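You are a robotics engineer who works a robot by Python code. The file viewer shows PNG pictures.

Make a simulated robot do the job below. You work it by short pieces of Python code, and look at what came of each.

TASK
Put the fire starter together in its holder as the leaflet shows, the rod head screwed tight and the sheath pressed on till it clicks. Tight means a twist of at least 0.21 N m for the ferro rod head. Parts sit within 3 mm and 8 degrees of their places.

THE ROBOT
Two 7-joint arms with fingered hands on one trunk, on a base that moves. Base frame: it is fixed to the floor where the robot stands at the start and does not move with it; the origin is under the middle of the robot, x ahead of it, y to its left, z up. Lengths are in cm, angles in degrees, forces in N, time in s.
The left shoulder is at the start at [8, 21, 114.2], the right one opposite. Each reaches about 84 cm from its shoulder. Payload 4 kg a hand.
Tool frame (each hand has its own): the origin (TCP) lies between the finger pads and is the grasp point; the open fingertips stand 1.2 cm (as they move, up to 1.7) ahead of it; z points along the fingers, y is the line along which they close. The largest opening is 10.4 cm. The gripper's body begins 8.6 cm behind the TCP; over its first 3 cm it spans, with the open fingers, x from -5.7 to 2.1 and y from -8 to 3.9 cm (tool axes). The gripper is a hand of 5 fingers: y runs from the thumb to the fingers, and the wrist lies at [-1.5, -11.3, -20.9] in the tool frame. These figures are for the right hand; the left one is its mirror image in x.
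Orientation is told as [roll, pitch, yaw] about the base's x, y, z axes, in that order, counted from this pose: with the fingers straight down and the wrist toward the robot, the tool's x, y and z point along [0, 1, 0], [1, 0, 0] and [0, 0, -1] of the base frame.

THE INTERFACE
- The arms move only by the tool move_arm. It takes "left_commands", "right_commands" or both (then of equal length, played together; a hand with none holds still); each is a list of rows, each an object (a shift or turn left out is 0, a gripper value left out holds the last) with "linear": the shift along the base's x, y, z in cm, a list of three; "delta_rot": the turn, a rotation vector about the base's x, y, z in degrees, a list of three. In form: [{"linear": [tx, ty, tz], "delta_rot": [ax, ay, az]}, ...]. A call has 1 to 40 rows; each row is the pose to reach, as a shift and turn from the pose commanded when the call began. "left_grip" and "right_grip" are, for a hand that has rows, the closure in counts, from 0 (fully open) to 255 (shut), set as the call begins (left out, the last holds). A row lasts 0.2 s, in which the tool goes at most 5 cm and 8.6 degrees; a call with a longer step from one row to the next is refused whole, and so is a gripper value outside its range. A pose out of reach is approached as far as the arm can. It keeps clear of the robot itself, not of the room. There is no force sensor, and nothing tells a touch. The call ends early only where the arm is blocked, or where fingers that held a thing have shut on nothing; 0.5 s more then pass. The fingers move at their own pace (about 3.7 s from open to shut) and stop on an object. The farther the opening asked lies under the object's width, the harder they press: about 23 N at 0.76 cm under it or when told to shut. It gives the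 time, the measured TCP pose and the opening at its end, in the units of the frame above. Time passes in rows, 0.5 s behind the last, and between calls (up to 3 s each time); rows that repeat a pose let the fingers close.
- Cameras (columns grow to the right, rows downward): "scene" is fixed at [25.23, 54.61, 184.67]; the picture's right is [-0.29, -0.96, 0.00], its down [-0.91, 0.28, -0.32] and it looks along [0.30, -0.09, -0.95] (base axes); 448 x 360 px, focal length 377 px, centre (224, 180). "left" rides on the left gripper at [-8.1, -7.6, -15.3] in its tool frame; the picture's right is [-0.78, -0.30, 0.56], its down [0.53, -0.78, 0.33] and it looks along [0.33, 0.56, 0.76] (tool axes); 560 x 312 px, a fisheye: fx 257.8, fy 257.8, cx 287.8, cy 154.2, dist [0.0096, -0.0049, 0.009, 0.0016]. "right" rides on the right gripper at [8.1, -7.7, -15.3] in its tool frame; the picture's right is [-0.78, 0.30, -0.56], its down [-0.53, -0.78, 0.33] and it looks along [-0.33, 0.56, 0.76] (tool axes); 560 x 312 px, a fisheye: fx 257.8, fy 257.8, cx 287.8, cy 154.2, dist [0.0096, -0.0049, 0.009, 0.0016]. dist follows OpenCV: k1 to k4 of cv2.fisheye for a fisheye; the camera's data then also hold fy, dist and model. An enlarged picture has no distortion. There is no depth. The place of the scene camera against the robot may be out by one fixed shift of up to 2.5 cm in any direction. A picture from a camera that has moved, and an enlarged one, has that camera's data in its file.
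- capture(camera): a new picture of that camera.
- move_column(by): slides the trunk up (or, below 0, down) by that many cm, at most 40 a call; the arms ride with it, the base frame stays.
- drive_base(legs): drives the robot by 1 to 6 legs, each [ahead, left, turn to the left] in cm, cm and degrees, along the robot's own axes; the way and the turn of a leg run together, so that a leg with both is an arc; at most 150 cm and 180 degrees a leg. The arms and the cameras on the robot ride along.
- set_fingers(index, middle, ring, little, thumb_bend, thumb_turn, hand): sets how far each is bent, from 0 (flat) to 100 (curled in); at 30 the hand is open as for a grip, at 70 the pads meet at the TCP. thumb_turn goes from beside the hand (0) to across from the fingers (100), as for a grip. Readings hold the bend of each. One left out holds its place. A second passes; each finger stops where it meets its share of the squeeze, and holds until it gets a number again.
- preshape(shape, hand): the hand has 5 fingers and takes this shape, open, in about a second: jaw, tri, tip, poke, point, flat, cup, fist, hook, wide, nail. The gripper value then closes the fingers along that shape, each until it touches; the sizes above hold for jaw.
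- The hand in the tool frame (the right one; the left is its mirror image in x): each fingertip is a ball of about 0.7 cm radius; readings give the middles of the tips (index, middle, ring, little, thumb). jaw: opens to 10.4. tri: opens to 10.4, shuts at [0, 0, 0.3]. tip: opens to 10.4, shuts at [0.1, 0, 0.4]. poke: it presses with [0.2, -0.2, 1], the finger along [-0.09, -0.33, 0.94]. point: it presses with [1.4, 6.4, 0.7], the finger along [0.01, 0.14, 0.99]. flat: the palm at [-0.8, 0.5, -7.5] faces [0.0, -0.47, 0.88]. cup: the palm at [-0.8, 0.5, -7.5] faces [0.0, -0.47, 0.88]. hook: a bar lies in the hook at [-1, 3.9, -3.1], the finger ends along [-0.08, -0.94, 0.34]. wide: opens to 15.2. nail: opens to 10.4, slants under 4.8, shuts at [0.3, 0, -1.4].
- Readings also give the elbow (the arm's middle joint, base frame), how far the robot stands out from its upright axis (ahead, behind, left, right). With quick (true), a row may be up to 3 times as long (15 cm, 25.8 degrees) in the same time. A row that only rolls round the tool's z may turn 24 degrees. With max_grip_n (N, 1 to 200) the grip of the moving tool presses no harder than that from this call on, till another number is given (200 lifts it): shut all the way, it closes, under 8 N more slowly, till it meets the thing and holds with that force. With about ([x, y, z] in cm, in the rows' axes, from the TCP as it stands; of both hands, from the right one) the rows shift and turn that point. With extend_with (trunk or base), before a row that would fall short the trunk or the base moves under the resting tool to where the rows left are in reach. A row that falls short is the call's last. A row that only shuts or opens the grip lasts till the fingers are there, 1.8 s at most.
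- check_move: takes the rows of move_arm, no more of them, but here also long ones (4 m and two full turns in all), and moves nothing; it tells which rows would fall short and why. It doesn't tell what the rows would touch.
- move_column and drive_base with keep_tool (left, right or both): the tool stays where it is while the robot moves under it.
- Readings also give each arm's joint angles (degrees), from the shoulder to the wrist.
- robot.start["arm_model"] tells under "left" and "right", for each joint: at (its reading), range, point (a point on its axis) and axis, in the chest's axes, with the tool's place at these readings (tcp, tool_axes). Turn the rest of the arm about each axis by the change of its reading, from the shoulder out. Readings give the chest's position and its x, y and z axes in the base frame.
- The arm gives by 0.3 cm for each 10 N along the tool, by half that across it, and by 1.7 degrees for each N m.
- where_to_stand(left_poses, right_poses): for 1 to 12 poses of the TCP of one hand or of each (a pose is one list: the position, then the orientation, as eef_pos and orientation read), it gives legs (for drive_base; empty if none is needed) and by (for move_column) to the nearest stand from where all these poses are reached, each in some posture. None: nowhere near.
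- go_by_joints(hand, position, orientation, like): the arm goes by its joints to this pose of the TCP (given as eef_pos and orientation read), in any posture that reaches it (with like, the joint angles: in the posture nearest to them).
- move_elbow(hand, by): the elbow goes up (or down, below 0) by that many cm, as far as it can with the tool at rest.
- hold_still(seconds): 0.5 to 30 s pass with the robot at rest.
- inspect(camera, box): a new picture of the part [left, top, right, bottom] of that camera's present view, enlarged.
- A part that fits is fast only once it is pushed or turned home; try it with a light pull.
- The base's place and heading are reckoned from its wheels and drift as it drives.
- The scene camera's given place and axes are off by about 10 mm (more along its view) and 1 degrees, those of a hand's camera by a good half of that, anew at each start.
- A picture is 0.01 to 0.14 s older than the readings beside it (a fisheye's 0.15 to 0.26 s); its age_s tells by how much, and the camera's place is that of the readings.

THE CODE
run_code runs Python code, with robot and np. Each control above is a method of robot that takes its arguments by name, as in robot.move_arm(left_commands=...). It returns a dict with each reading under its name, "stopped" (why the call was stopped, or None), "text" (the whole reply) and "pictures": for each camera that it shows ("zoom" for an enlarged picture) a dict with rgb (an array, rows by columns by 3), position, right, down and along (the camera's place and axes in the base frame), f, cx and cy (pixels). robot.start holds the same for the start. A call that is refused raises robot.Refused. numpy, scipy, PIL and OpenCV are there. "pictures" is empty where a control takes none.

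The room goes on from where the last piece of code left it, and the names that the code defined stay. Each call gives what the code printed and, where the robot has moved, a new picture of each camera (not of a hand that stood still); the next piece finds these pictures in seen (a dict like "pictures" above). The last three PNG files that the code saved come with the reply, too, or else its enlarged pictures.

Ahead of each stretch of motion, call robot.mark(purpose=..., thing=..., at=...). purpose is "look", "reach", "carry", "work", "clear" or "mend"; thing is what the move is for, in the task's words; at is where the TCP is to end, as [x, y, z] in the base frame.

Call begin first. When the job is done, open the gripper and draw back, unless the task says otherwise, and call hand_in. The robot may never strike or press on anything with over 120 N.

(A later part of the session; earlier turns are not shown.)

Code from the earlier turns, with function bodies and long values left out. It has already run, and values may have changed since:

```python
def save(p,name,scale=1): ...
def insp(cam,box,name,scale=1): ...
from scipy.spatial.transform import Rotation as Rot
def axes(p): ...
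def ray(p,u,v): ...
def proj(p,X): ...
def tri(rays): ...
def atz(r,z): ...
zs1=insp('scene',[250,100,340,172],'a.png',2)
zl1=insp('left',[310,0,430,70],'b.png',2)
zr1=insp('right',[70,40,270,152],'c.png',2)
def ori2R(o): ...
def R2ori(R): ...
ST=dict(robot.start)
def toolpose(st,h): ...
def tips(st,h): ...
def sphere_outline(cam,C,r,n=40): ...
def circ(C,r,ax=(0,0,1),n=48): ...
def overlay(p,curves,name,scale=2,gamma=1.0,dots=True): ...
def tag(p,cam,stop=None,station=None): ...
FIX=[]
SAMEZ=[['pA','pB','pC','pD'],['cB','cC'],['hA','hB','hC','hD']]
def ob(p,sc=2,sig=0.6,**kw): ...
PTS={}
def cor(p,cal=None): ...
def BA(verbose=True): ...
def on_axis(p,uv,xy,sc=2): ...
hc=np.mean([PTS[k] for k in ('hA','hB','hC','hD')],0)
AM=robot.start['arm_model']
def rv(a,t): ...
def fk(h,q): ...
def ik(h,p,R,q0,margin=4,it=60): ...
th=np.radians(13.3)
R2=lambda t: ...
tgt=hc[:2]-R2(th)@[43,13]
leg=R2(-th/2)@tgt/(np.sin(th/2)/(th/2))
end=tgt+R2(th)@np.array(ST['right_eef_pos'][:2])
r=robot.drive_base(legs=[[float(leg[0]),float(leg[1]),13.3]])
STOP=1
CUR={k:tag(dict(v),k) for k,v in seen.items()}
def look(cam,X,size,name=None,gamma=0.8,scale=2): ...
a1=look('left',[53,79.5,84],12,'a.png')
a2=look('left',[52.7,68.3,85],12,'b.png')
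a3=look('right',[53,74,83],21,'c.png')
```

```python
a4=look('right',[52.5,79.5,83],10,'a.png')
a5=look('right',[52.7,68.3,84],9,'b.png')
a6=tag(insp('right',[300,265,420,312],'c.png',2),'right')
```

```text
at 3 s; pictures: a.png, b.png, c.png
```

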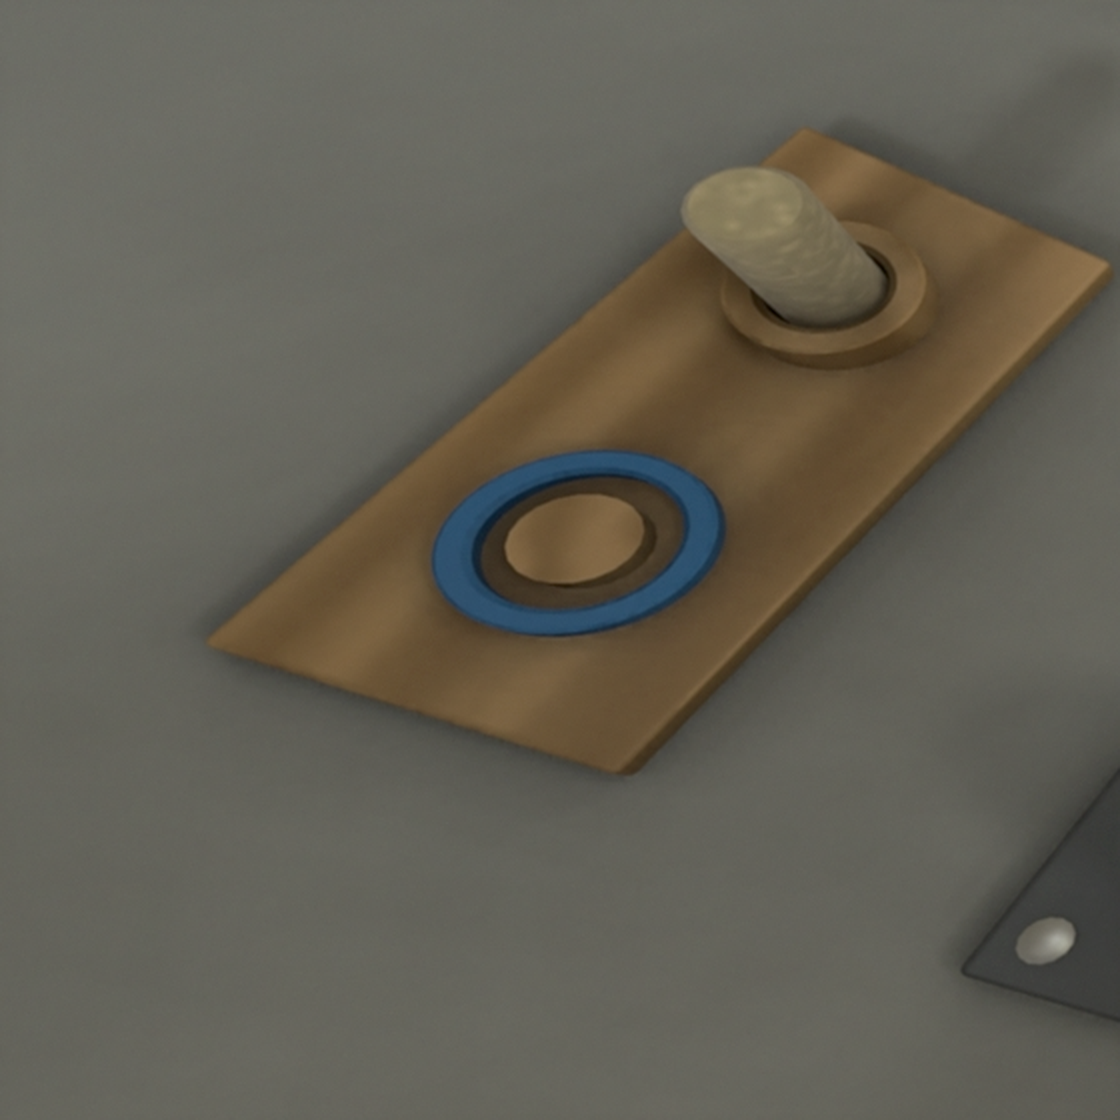

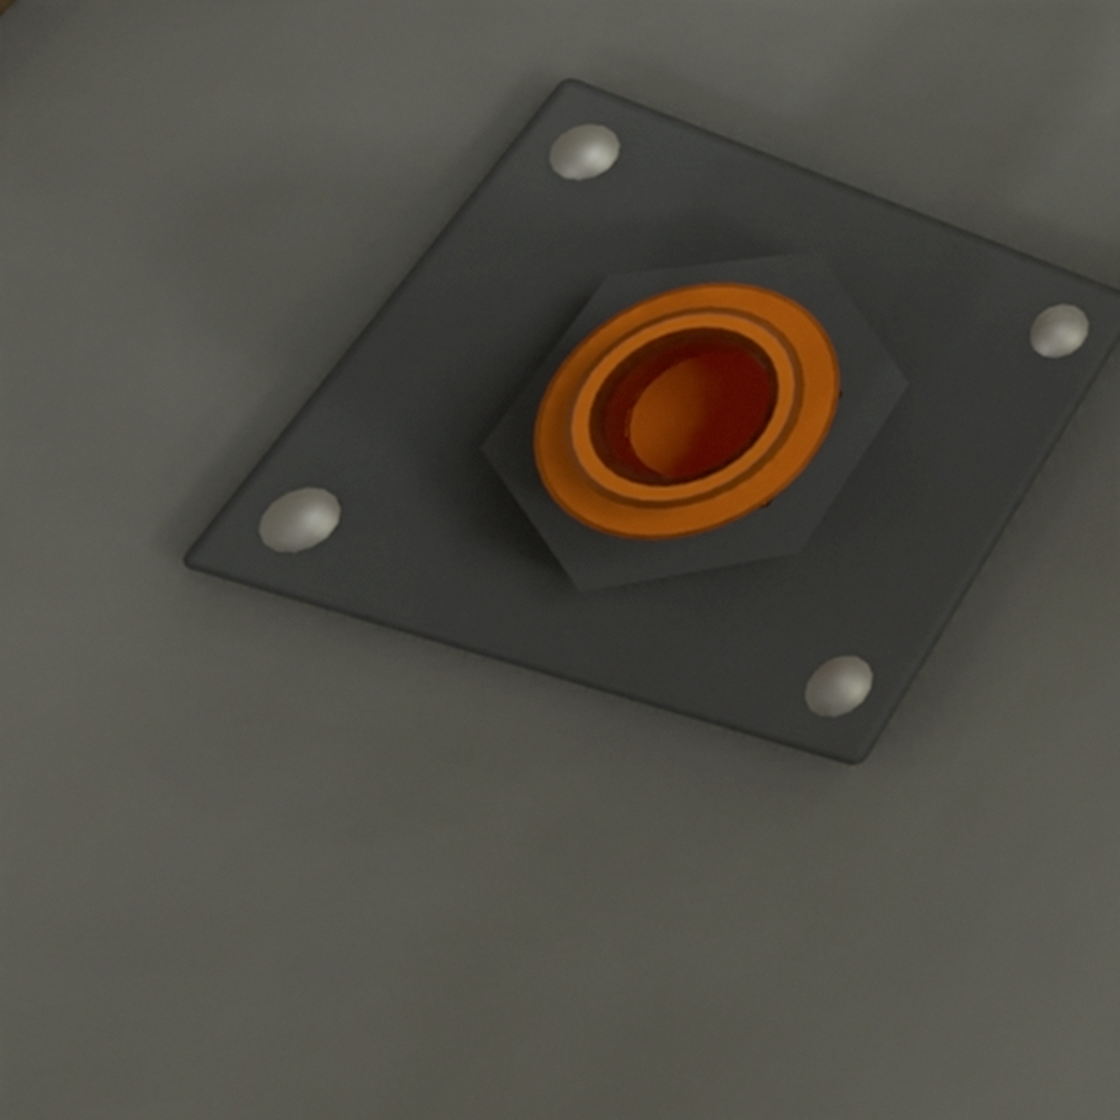

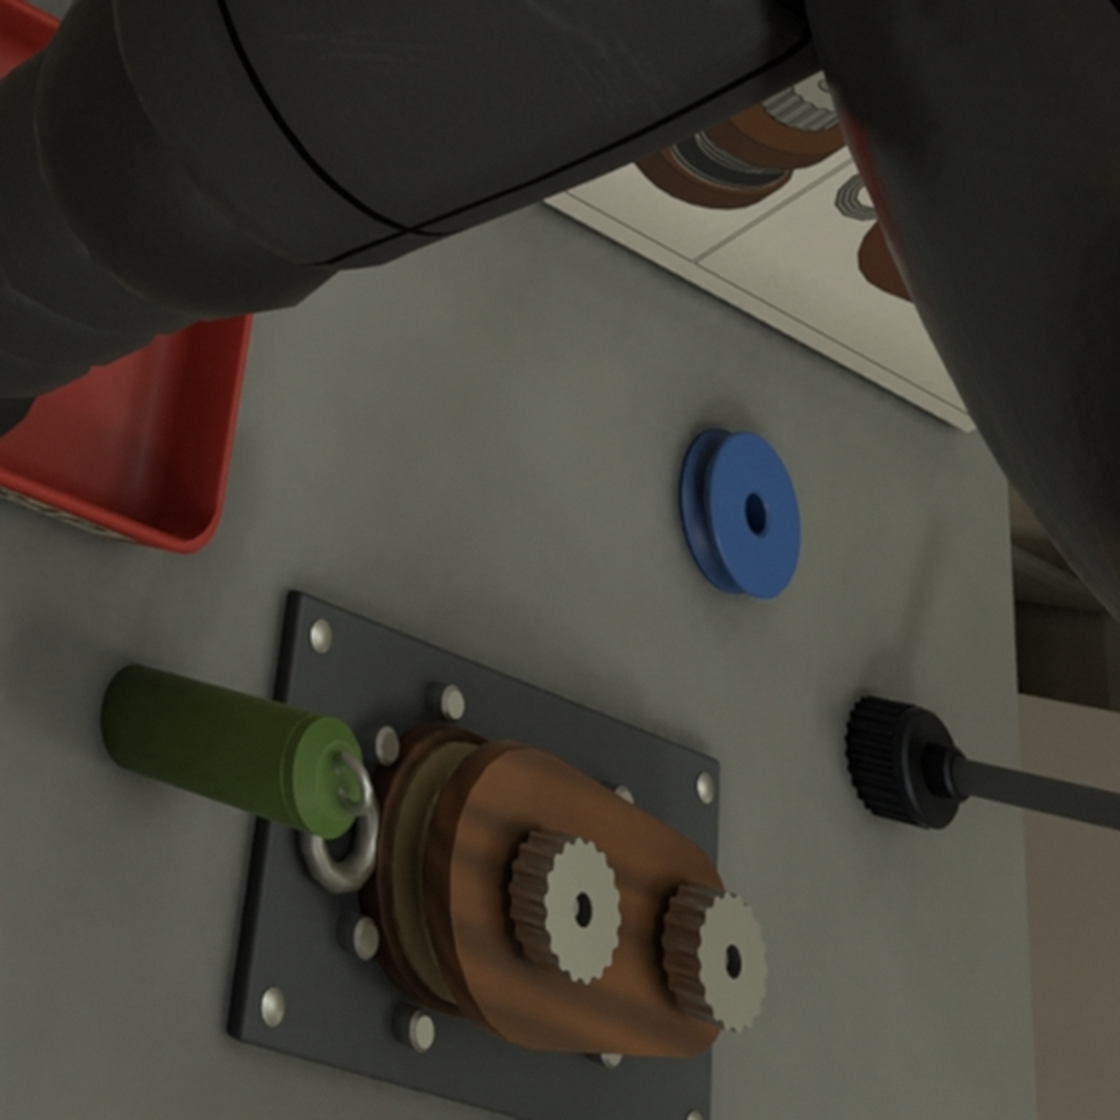

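```python
ob(a1,sig=1,hA=(1008,367),peg=(482,811),ttop=(236,428),wB=(447,1059),wC=(781,846),wD=(350,458),wA=(72,657))
ob(a2,sig=1,hA=(130,802),hB=(307,929),hC=(659,707),btop=(434,487))
ob(a4,sig=1,hB=(1046,941),peg=(574,538),ttop=(743,203),wB=(207,642),wC=(622,773),wD=(1108,263),wA=(804,128))
ob(a5,sig=1,hA=(585,152),hB=(300,520),hC=(839,686),hD=(1059,331),btop=(684,406))
ob(a3,white=(972,233),lf1=(1029,188))
ob(a6,sig=.8,pA=(320,635),pB=(272,1006),pD=(705,787),n1=(584,909),n2=(733,961),blue=(756,514),lf2=(695,262),stop=(327,778))
ob(zs1,stop=(107,483));ob(zl1,stop=(141,735));ob(zr1,stop=(199,367))
zs4=tag(robot.inspect(camera='scene',box=[75,190,175,270])['pictures']['zoom'],'scene')
ob(zs4,hA=(515,273),hB=(585,406),hC=(771,301),hD=(700,171),btop=(597,235),peg=(272,461),wB=(246,585),wC=(395,502),wD=(256,226),wA=(109,305),ttop=(155,294))
SAMEZ.append(['wA','wB','wC','wD'])
BA()
B=PTS['btop'];T=PTS['ttop'];G=PTS['peg'];zb=PTS['wA'][2]
overlay(cor(a1),[circ(T-[0,0,.05],.62),circ([*T[:2],zb+1],.62),circ(G,.7),circ([*G[:2],zb+.05],1.42),circ([*G[:2],zb+.35],1.42),circ([*G[:2],zb+.35],1.05)],'a.png')
overlay(cor(a2),[circ(B,.8),circ(B-[0,0,.1],1.0),circ(B-[0,0,1.4],1.0),circ(B-[0,0,1.45],1.35)],'b.png')
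```

```text
cost 33.2 n 141
('cam', 'scene') [-0.73 -0.12  1.36  0.33 -0.16 -0.3 ] +- [0.3  0.38 0.24 0.23 0.13 0.17]
('cam', 'left') [-0.07  1.06 -0.55 -0.04  0.06 -0.42] +- [0.22 0.15 0.27 0.2  0.13 0.16]
('station', 0) [-0.13 -0.5  -0.46] +- [0.21 0.23 0.12]
('cam', 'right') [-1.28 -0.43  0.44 -0.12  0.15 -0.08] +- [0.13 0.24 0.19 0.18 0.16 0.15]
blue [78.9  14.37 80.66] +- [0.29 0.13 0.29]
btop [53.85 69.27 87.45] +- [0.25 0.2  0.23]
cB [59.6  27.63 79.96] +- [0.21 0.08 0.27]
cC [63.74 11.13 79.97] +- [0.22 0.12 0.27]
hA [55.4  72.97 80.47] +- [0.27 0.21 0.26]
hB [50.72 71.81 80.47] +- [0.26 0.21 0.26]
hC [52.27 65.57 80.48] +- [0.25 0.19 0.26]
hD [56.94 66.72 80.47] +- [0.26 0.19 0.26]
lf1 [72.19 52.14 80.69] +- [0.3  0.14 0.28]
lf2 [84.11 19.13 80.59] +- [0.31 0.14 0.29]
n1 [65.3  23.24 84.61] +- [0.22 0.08 0.25]
n2 [66.65 17.79 84.6 ] +- [0.23 0.1  0.26]
pA [67.71 28.92 80.17] +- [0.25 0.08 0.27]
pB [60.49 27.12 80.18] +- [0.21 0.08 0.27]
pC [64.24 12.1  80.18] +- [0.22 0.11 0.27]
pD [71.45 13.89 80.18] +- [0.25 0.12 0.27]
peg [51.7  81.17 81.  ] +- [0.28 0.25 0.27]
rodtop [76.18  5.65 87.13] +- [0.28 0.16 0.27]
stop [63.63 33.09 85.83] +- [0.22 0.08 0.25]
ttop [56.29 82.31 85.81] +- [0.29 0.25 0.24]
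wA [58.09 85.29 80.3 ] +- [0.31 0.26 0.27]
wB [48.41 82.88 80.3 ] +- [0.28 0.26 0.27]
wC [49.63 78.05 80.29] +- [0.27 0.24 0.27]
wD [59.28 80.48 80.3 ] +- [0.3  0.24 0.27]
white [66.34 54.22 80.72] +- [0.28 0.14 0.27]
at 3 s; pictures: a.png, b.png
```

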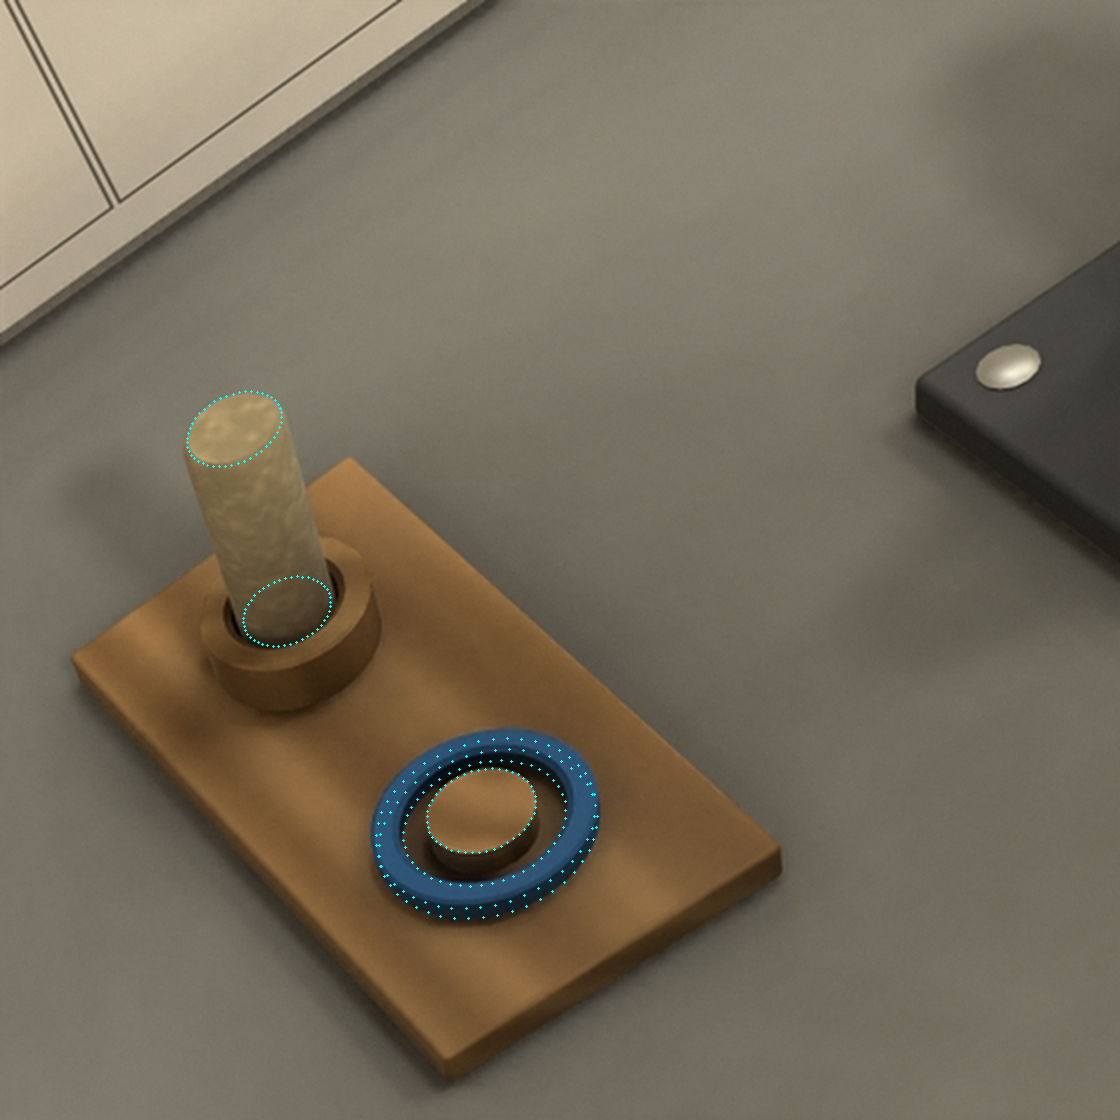

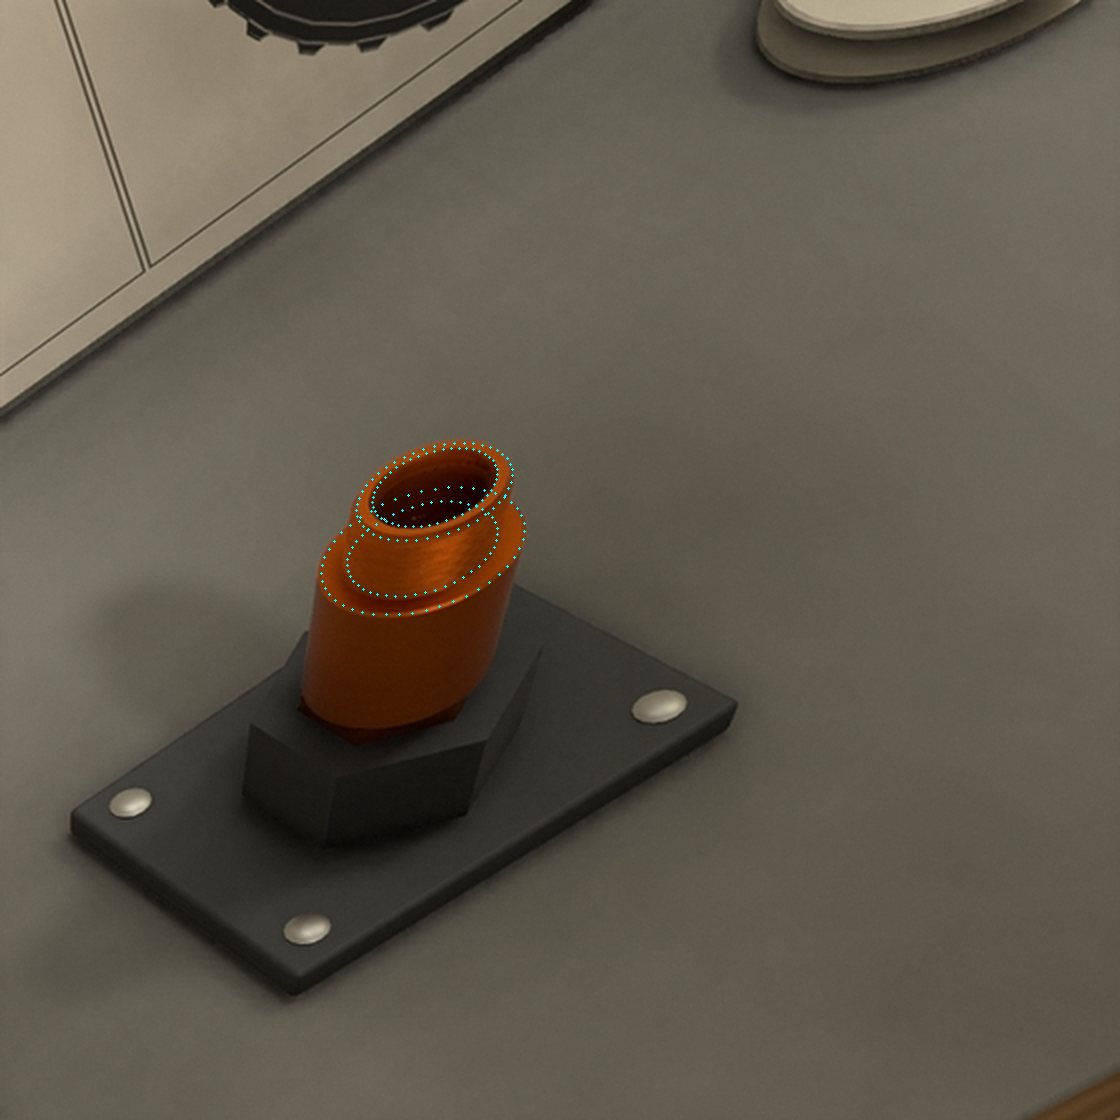

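```python
FIX[:]=[(dict(f[0],station=1,stop='fix'),)+tuple(f[1:]) for f in FIX]
BA()
```

```text
cost 30.4 n 141
('cam', 'scene') [-0.04 -0.47  1.19  0.32 -0.03  0.05] +- [0.28 0.42 0.33 0.22 0.14 0.21]
('cam', 'left') [ 0.4   0.6  -0.72  0.11  0.21 -0.13] +- [0.1  0.12 0.18 0.2  0.13 0.16]
('station', 0) [-0.34 -0.64 -0.48] +- [0.26 0.33 0.13]
('cam', 'right') [-0.57  0.05  0.78 -0.31  0.27  0.19] +- [0.1  0.08 0.19 0.17 0.17 0.17]
blue [78.91 13.07 80.44] +- [0.29 0.43 0.36]
btop [54.09 68.39 87.3 ] +- [0.16 0.1  0.3 ]
cB [59.6  26.52 79.76] +- [0.2  0.32 0.35]
cC [63.65  9.92 79.77] +- [0.24 0.42 0.36]
hA [55.67 72.09 80.29] +- [0.18 0.09 0.34]
hB [50.96 70.95 80.29] +- [0.16 0.09 0.34]
hC [52.48 64.68 80.29] +- [0.15 0.11 0.34]
hD [57.17 65.81 80.29] +- [0.18 0.11 0.34]
lf1 [72.41 51.06 80.49] +- [0.25 0.2  0.35]
lf2 [84.17 17.82 80.38] +- [0.31 0.42 0.37]
n1 [65.29 22.07 84.43] +- [0.22 0.35 0.33]
n2 [66.62 16.59 84.42] +- [0.24 0.39 0.33]
pA [67.76 27.76 79.97] +- [0.23 0.33 0.35]
pB [60.49 26.   79.97] +- [0.2  0.32 0.35]
pC [64.16 10.89 79.97] +- [0.24 0.42 0.35]
pD [71.41 12.65 79.97] +- [0.26 0.42 0.35]
peg [52.   80.35 80.81] +- [0.18 0.09 0.34]
rodtop [76.12  4.33 86.95] +- [0.3  0.48 0.34]
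stop [63.68 31.98 85.65] +- [0.2  0.29 0.32]
ttop [56.62 81.47 85.65] +- [0.19 0.09 0.31]
wA [58.45 84.45 80.1 ] +- [0.22 0.1  0.35]
wB [48.72 82.09 80.11] +- [0.17 0.1  0.35]
wC [49.9  77.23 80.1 ] +- [0.16 0.09 0.35]
wD [59.62 79.61 80.1 ] +- [0.21 0.09 0.35]
white [66.54 53.18 80.52] +- [0.22 0.18 0.35]
at 3 s; pictures: none, as the robot has not moved
```

```python
from scipy.spatial.transform import Slerp
CMD={'p':np.array(ST['right_eef_pos'],float),'R':ori2R(ST['right_orientation'])}
def Ry(yaw): return ori2R([0,0,yaw])
def path(p1,R1,via=(),v=4.0,w=7.5,nmin=2):
    C=np.array([CMD['p']]+[np.array(a,float) for a in via]+[np.array(p1,float)])
    from math import comb
    t=np.linspace(0,1,200);k=len(C)-1
    Pp=sum(comb(k,i)*np.outer(t**i*(1-t)**(k-i),C[i]) for i in range(k+1))
    s=np.r_[0,np.cumsum(np.linalg.norm(np.diff(Pp,axis=0),axis=1))]+t*1e-9;L=s[-1]
    rvv=Rot.from_matrix(R1@CMD['R'].T).as_rotvec(degrees=True);A=np.linalg.norm(rvv)
    n=max(nmin,int(np.ceil(max(L/v,A/w)))+2)
    wt=np.array([min(1,(i+1)/3,(n-i)/3) for i in range(n)]);f=np.cumsum(wt)/wt.sum()
    return [(np.array([np.interp(a*L,s,Pp[:,j]) for j in range(3)]),Rot.from_rotvec(rvv*a,degrees=True).as_matrix()@CMD['R']) for a in f]
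def torows(poses):
    return [{'linear':[float(a) for a in p-CMD['p']],'delta_rot':[float(a) for a in Rot.from_matrix(R@CMD['R'].T).as_rotvec(degrees=True)]} for p,R in poses]
LOG=[]
def after(r):
    global STOP
    ST.update(r);STOP+=1;LOG.append((STOP,{k:v for k,v in r.items() if k!='pictures'},CMD['p'].copy(),CMD['R'].copy()))
    print('stop',STOP,'t',r['t'],'stopped',r['stopped'],'\n pos',r['right_eef_pos'],r['right_orientation'],'cmd',CMD['p'],R2ori(CMD['R']),'gap',r['right_finger_gap'],'\n tips',r['right_fingertips'],'bend',r['right_bend'],'\n q',r['right_joint angles'],'chest',r['chest position'],'left',r['left_eef_pos'])
def run(poses,grip=None,**kw):
    if grip is not None: kw['right_grip']=int(grip)
    r=robot.move_arm(right_commands=torows(poses),**kw)
    CMD['p'],CMD['R']=poses[-1][0].copy(),poses[-1][1].copy()
    after(r)
    if r['stopped']: print(r['text'])
    return r
def check(poses):
    r=robot.check_move(right_commands=torows(poses));print(r['text']);return r
def cnt(gap): return int(round(255*(1-gap/10.4)))
def mark(purpose,thing,at): robot.mark(purpose=purpose,thing=thing,at=[round(float(a),2) for a in at])
def refresh():
    for c in ('left','right'): CUR[c]=tag(dict(robot.capture(camera=c)['pictures'][c]),c)
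R1=Ry(72);T=PTS['ttop'];p1=T-R1@[-.25,.14,0];p1[2]=88.6
ps=path(p1,R1,via=[p1+[1,-2,10]]);check(ps);print(len(ps))
```

```text
every row is in reach
right fingertips at the last pose, as now bent (base frame): [[57.4, 87.0, 88.4], [59.0, 86.6, 88.3], [60.6, 86.1, 88.7], [62.0, 85.4, 90.6], [54.3, 75.7, 88.5]]
10
at 3 s; pictures: scene
```

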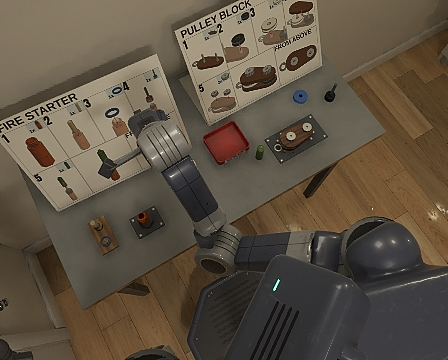

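```python
mark('reach','tinder stick',p1)
r=run(ps,grip=cnt(3.4))
refresh()
b1=look('right',[55,81,85],9,'a.png')
b2=look('left',[55,81,85],12,'b.png')
b3=look('right',[54,68.4,83],10,'c.png')
```

```text
stop 2 t 6.3 stopped None 
 pos [56.16, 81.35, 88.64] [0.0, 0.2, 72.0] cmd [56.34 81.41 88.6 ] [ 0.  0. 72.] gap 3.27 
 tips [[0.61, 2.33, 0.42], [-1.18, 2.49, 0.35], [-2.69, 2.46, -0.02], [-4.31, 2.57, -1.26], [0.03, -2.43, 0.29]] bend [57.0, 57.0, 57.0, 57.0, 58.0, 100.0] 
 q [-56.1, 58.8, 25.0, 56.1, -7.1, -77.0, -24.7] chest [13.99, 46.27, 114.32] left [33.99, 95.18, 104.88]
at 6 s; pictures: scene, right, a.png, b.png, c.png
```

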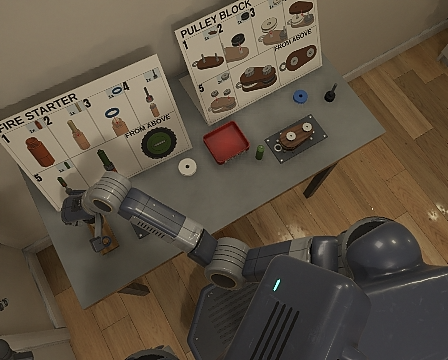

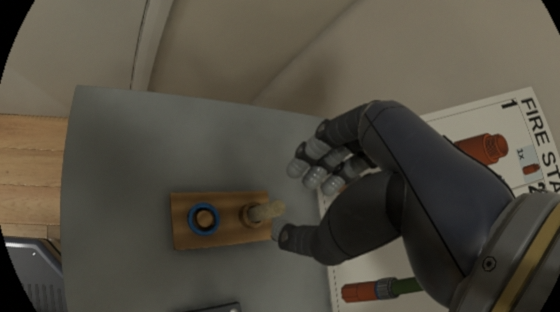

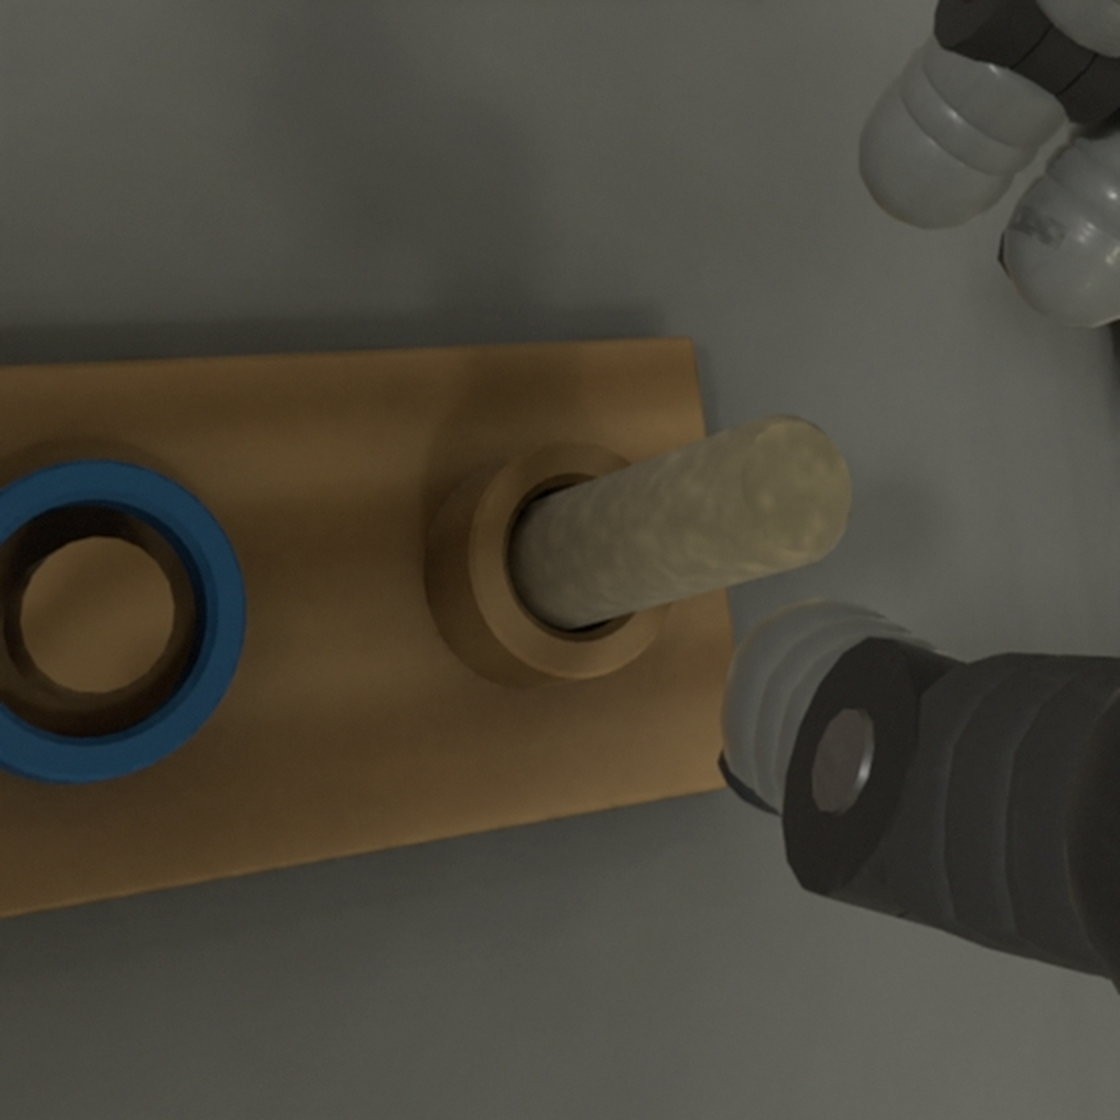

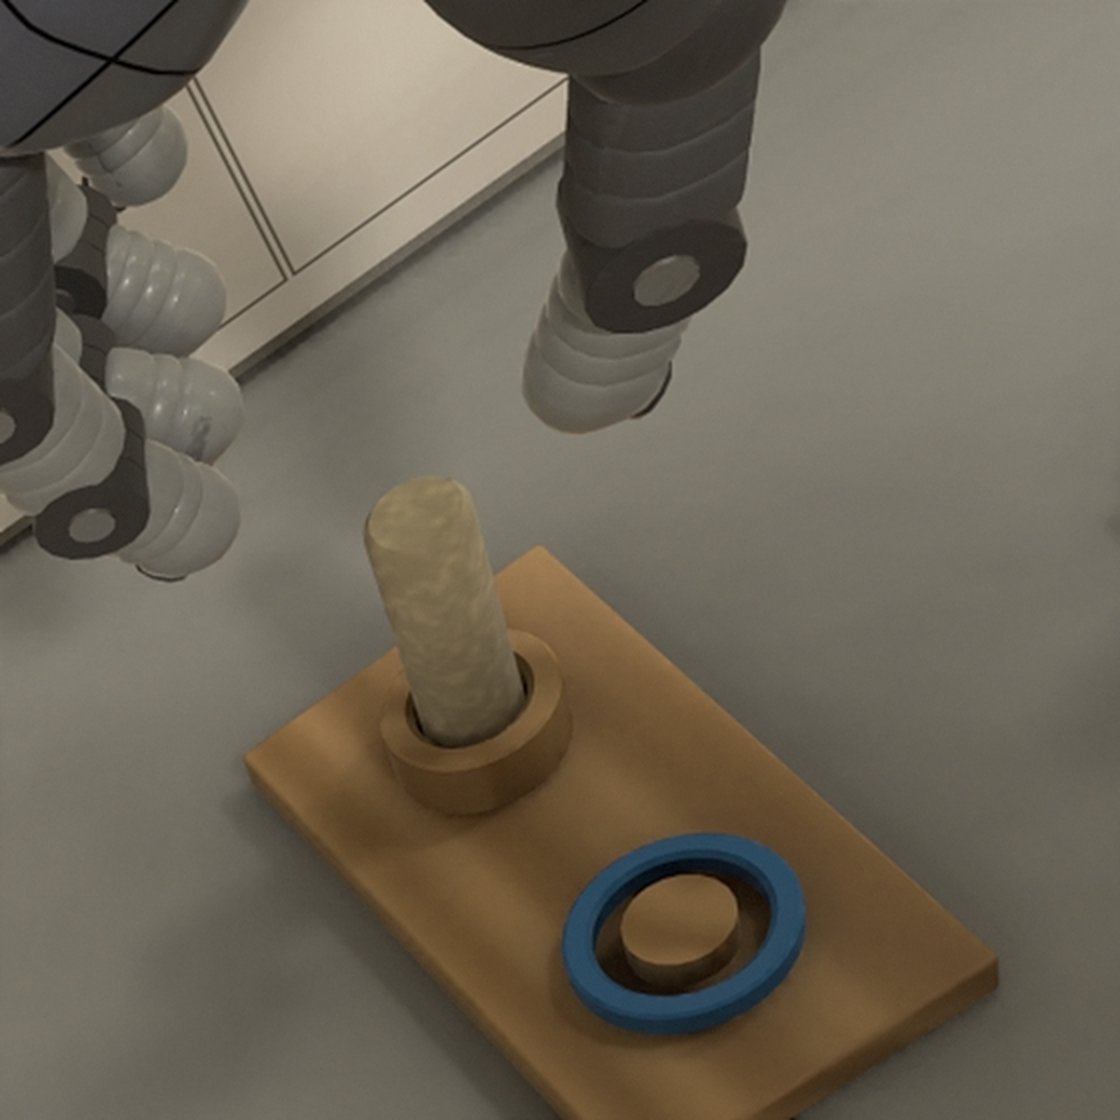

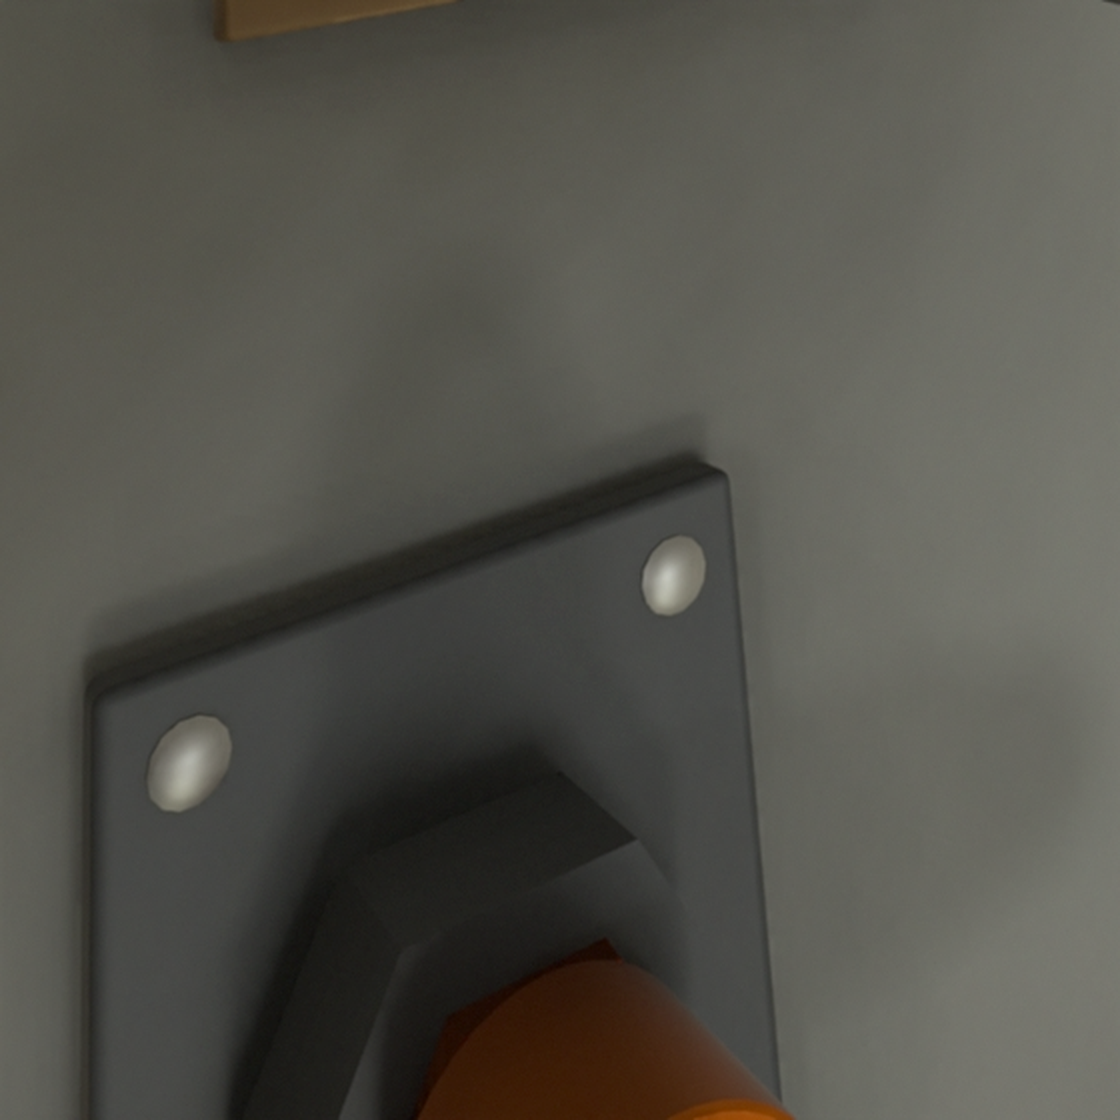

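```python
ob(b1,sig=1.2,peg=(98,614),wA=(690,339));ob(b1,sig=2,ttop=(797,490))
ob(b2,sig=1,peg=(680,919),ttop=(420,514),wA=(243,757),wD=(540,546),wC=(999,957))
ob(b3,sig=1,hA=(674,575),hB=(189,763))
tr=tips(ST,'right')
for i,uv in [(0,(937,151)),(1,(1079,251))]: FIX.append((dict(b1,stop='fix'),tr[i],uv[0]/2,uv[1]/2,0.1))
for i,uv in [(0,(180,514)),(1,(186,410)),(2,(170,301)),(3,(131,150)),(4,(584,372))]: FIX.append((b2,tr[i],uv[0]/2,uv[1]/2,0.12))
BA(['btop','ttop','peg','wA','rodtop','stop'])
overlay(cor(b1),[sphere_outline(cor(b1),c,0.7) for c in tr],'a.png')
overlay(cor(b2),[sphere_outline(cor(b2),c,0.7) for c in tr],'b.png')
```

```text
cost 44.7 n 175
('cam', 'scene') [-0.06 -0.43  1.64  0.36 -0.05 -0.07] +- [0.26 0.34 0.2  0.18 0.13 0.16]
('cam', 'left') [ 0.52  0.48 -0.85  0.06  0.13 -0.24] +- [0.1  0.09 0.11 0.15 0.12 0.14]
('station', 0) [-0.12 -0.33 -0.48] +- [0.2  0.19 0.12]
('cam', 'right') [-0.53  0.1   0.66 -0.22  0.23  0.1 ] +- [0.06 0.06 0.1  0.15 0.12 0.13]
btop [54.   68.28 87.69] +- [0.07 0.05 0.13]
peg [51.91 80.12 81.24] +- [0.08 0.04 0.14]
rodtop [76.    4.78 87.35] +- [0.21 0.25 0.2 ]
stop [63.6  32.19 86.05] +- [0.13 0.15 0.15]
ttop [56.48 81.23 86.04] +- [0.09 0.04 0.13]
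wA [58.31 84.21 80.54] +- [0.11 0.05 0.14]
at 6 s; pictures: a.png, b.png
```

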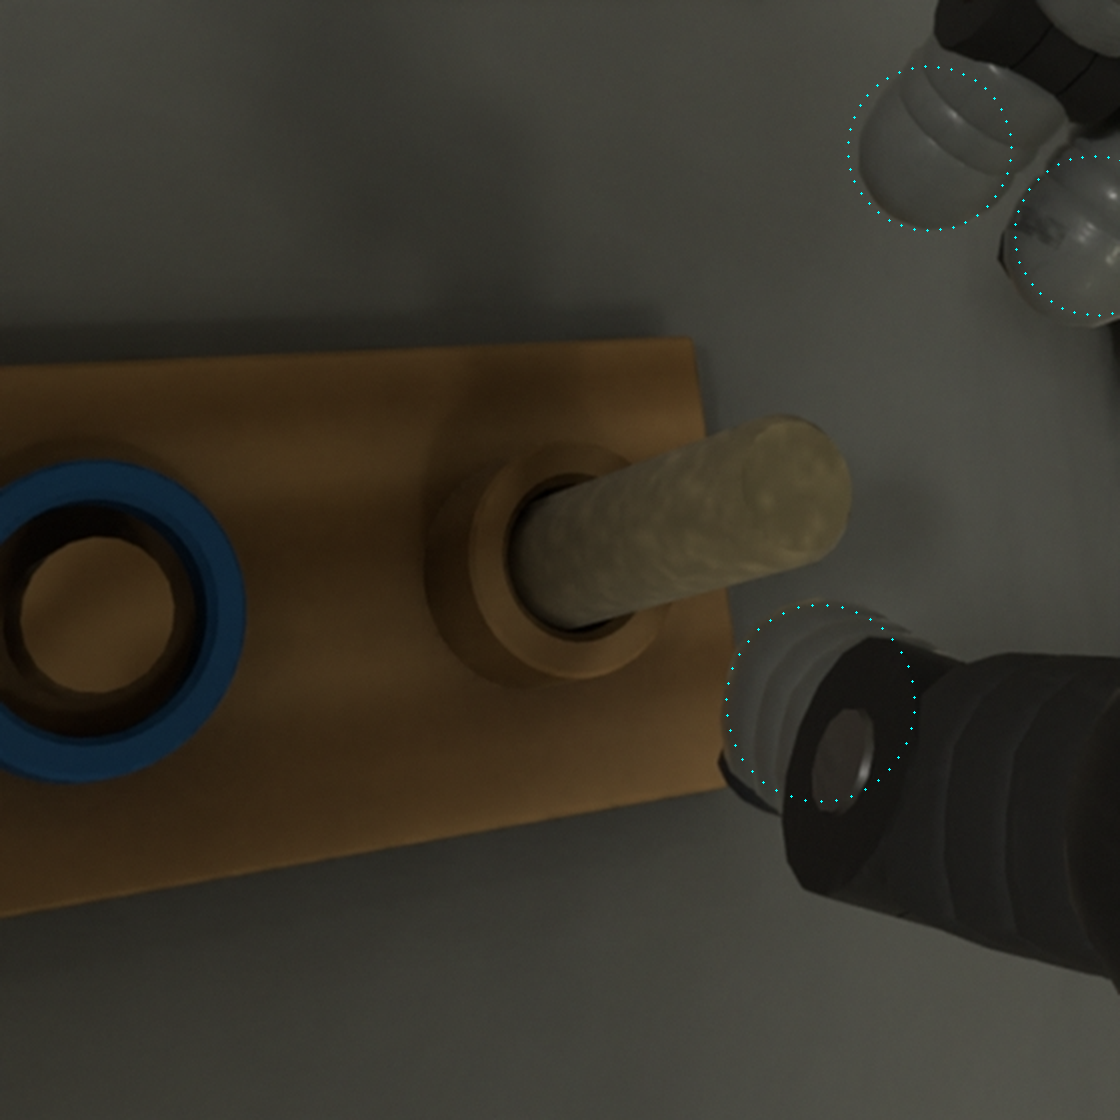

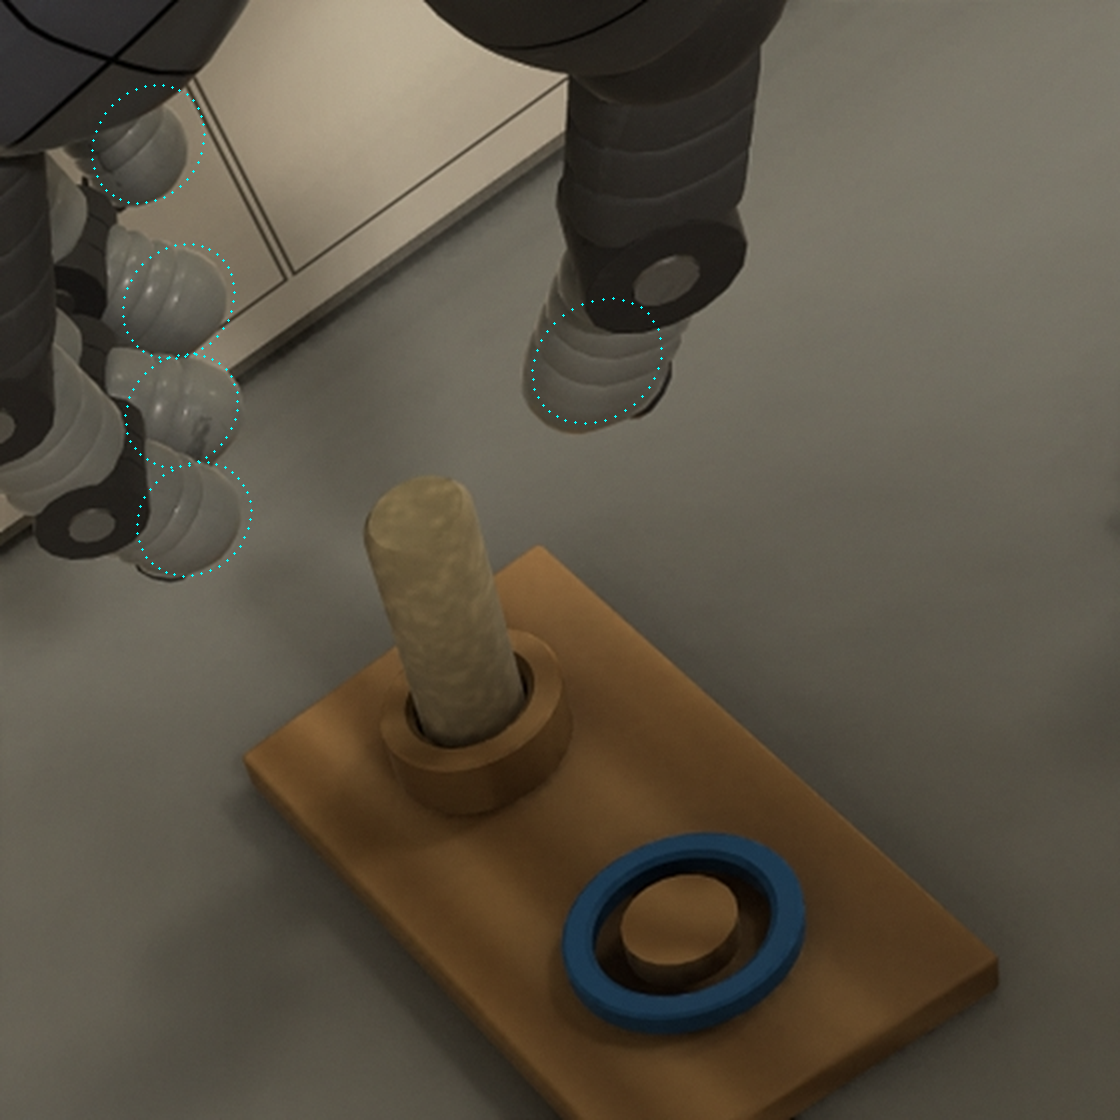

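```python
def off(): return np.array(ST['right_eef_pos'])-CMD['p']
OFF=off()*0.9
T=PTS['ttop'];p1=T-R1@[-.25,.14,0];p1[2]=85.3
mark('reach','tinder stick',p1)
r=run(path(p1-OFF,R1,v=1.5),grip=cnt(2.4))
r=run([(CMD['p'],CMD['R'])],grip=255,max_grip_n=6)
refresh()
c1=look('right',[56.5,81.2,84],8,'a.png')
c2=look('left',[56.5,81.2,84],9,'b.png')
```

```text
stop 3 t 7.6 stopped None 
 pos [56.23, 81.0, 85.37] [0.0, 0.2, 72.0] cmd [56.37 81.23 85.26] [ 0.  0. 72.] gap 2.43 
 tips [[0.52, 1.88, 0.38], [-1.1, 1.92, 0.42], [-2.63, 1.96, 0.01], [-4.35, 2.24, -1.17], [0.07, -2.09, 0.34]] bend [60.0, 61.0, 60.0, 61.0, 60.0, 100.0] 
 q [-56.1, 55.3, 25.3, 55.6, -5.9, -73.3, -25.4] chest [13.98, 46.27, 114.32] left [33.99, 95.18, 104.88]
stop 4 t 9.1 stopped None 
 pos [56.23, 81.02, 85.41] [0.0, 0.1, 72.0] cmd [56.37 81.23 85.26] [ 0.  0. 72.] gap 0.51 
 tips [[0.72, 0.93, 0.42], [-1.14, 0.87, 0.38], [-2.63, 0.27, 0.09], [-4.17, 0.52, -1.22], [-0.08, -1.14, 0.29]] bend [68.0, 68.0, 71.0, 71.0, 67.0, 100.0] 
 q [-56.1, 55.3, 25.3, 55.7, -5.9, -73.3, -25.4] chest [13.98, 46.27, 114.32] left [33.99, 95.19, 104.88]
at 9 s; pictures: scene, right, a.png, b.png
```

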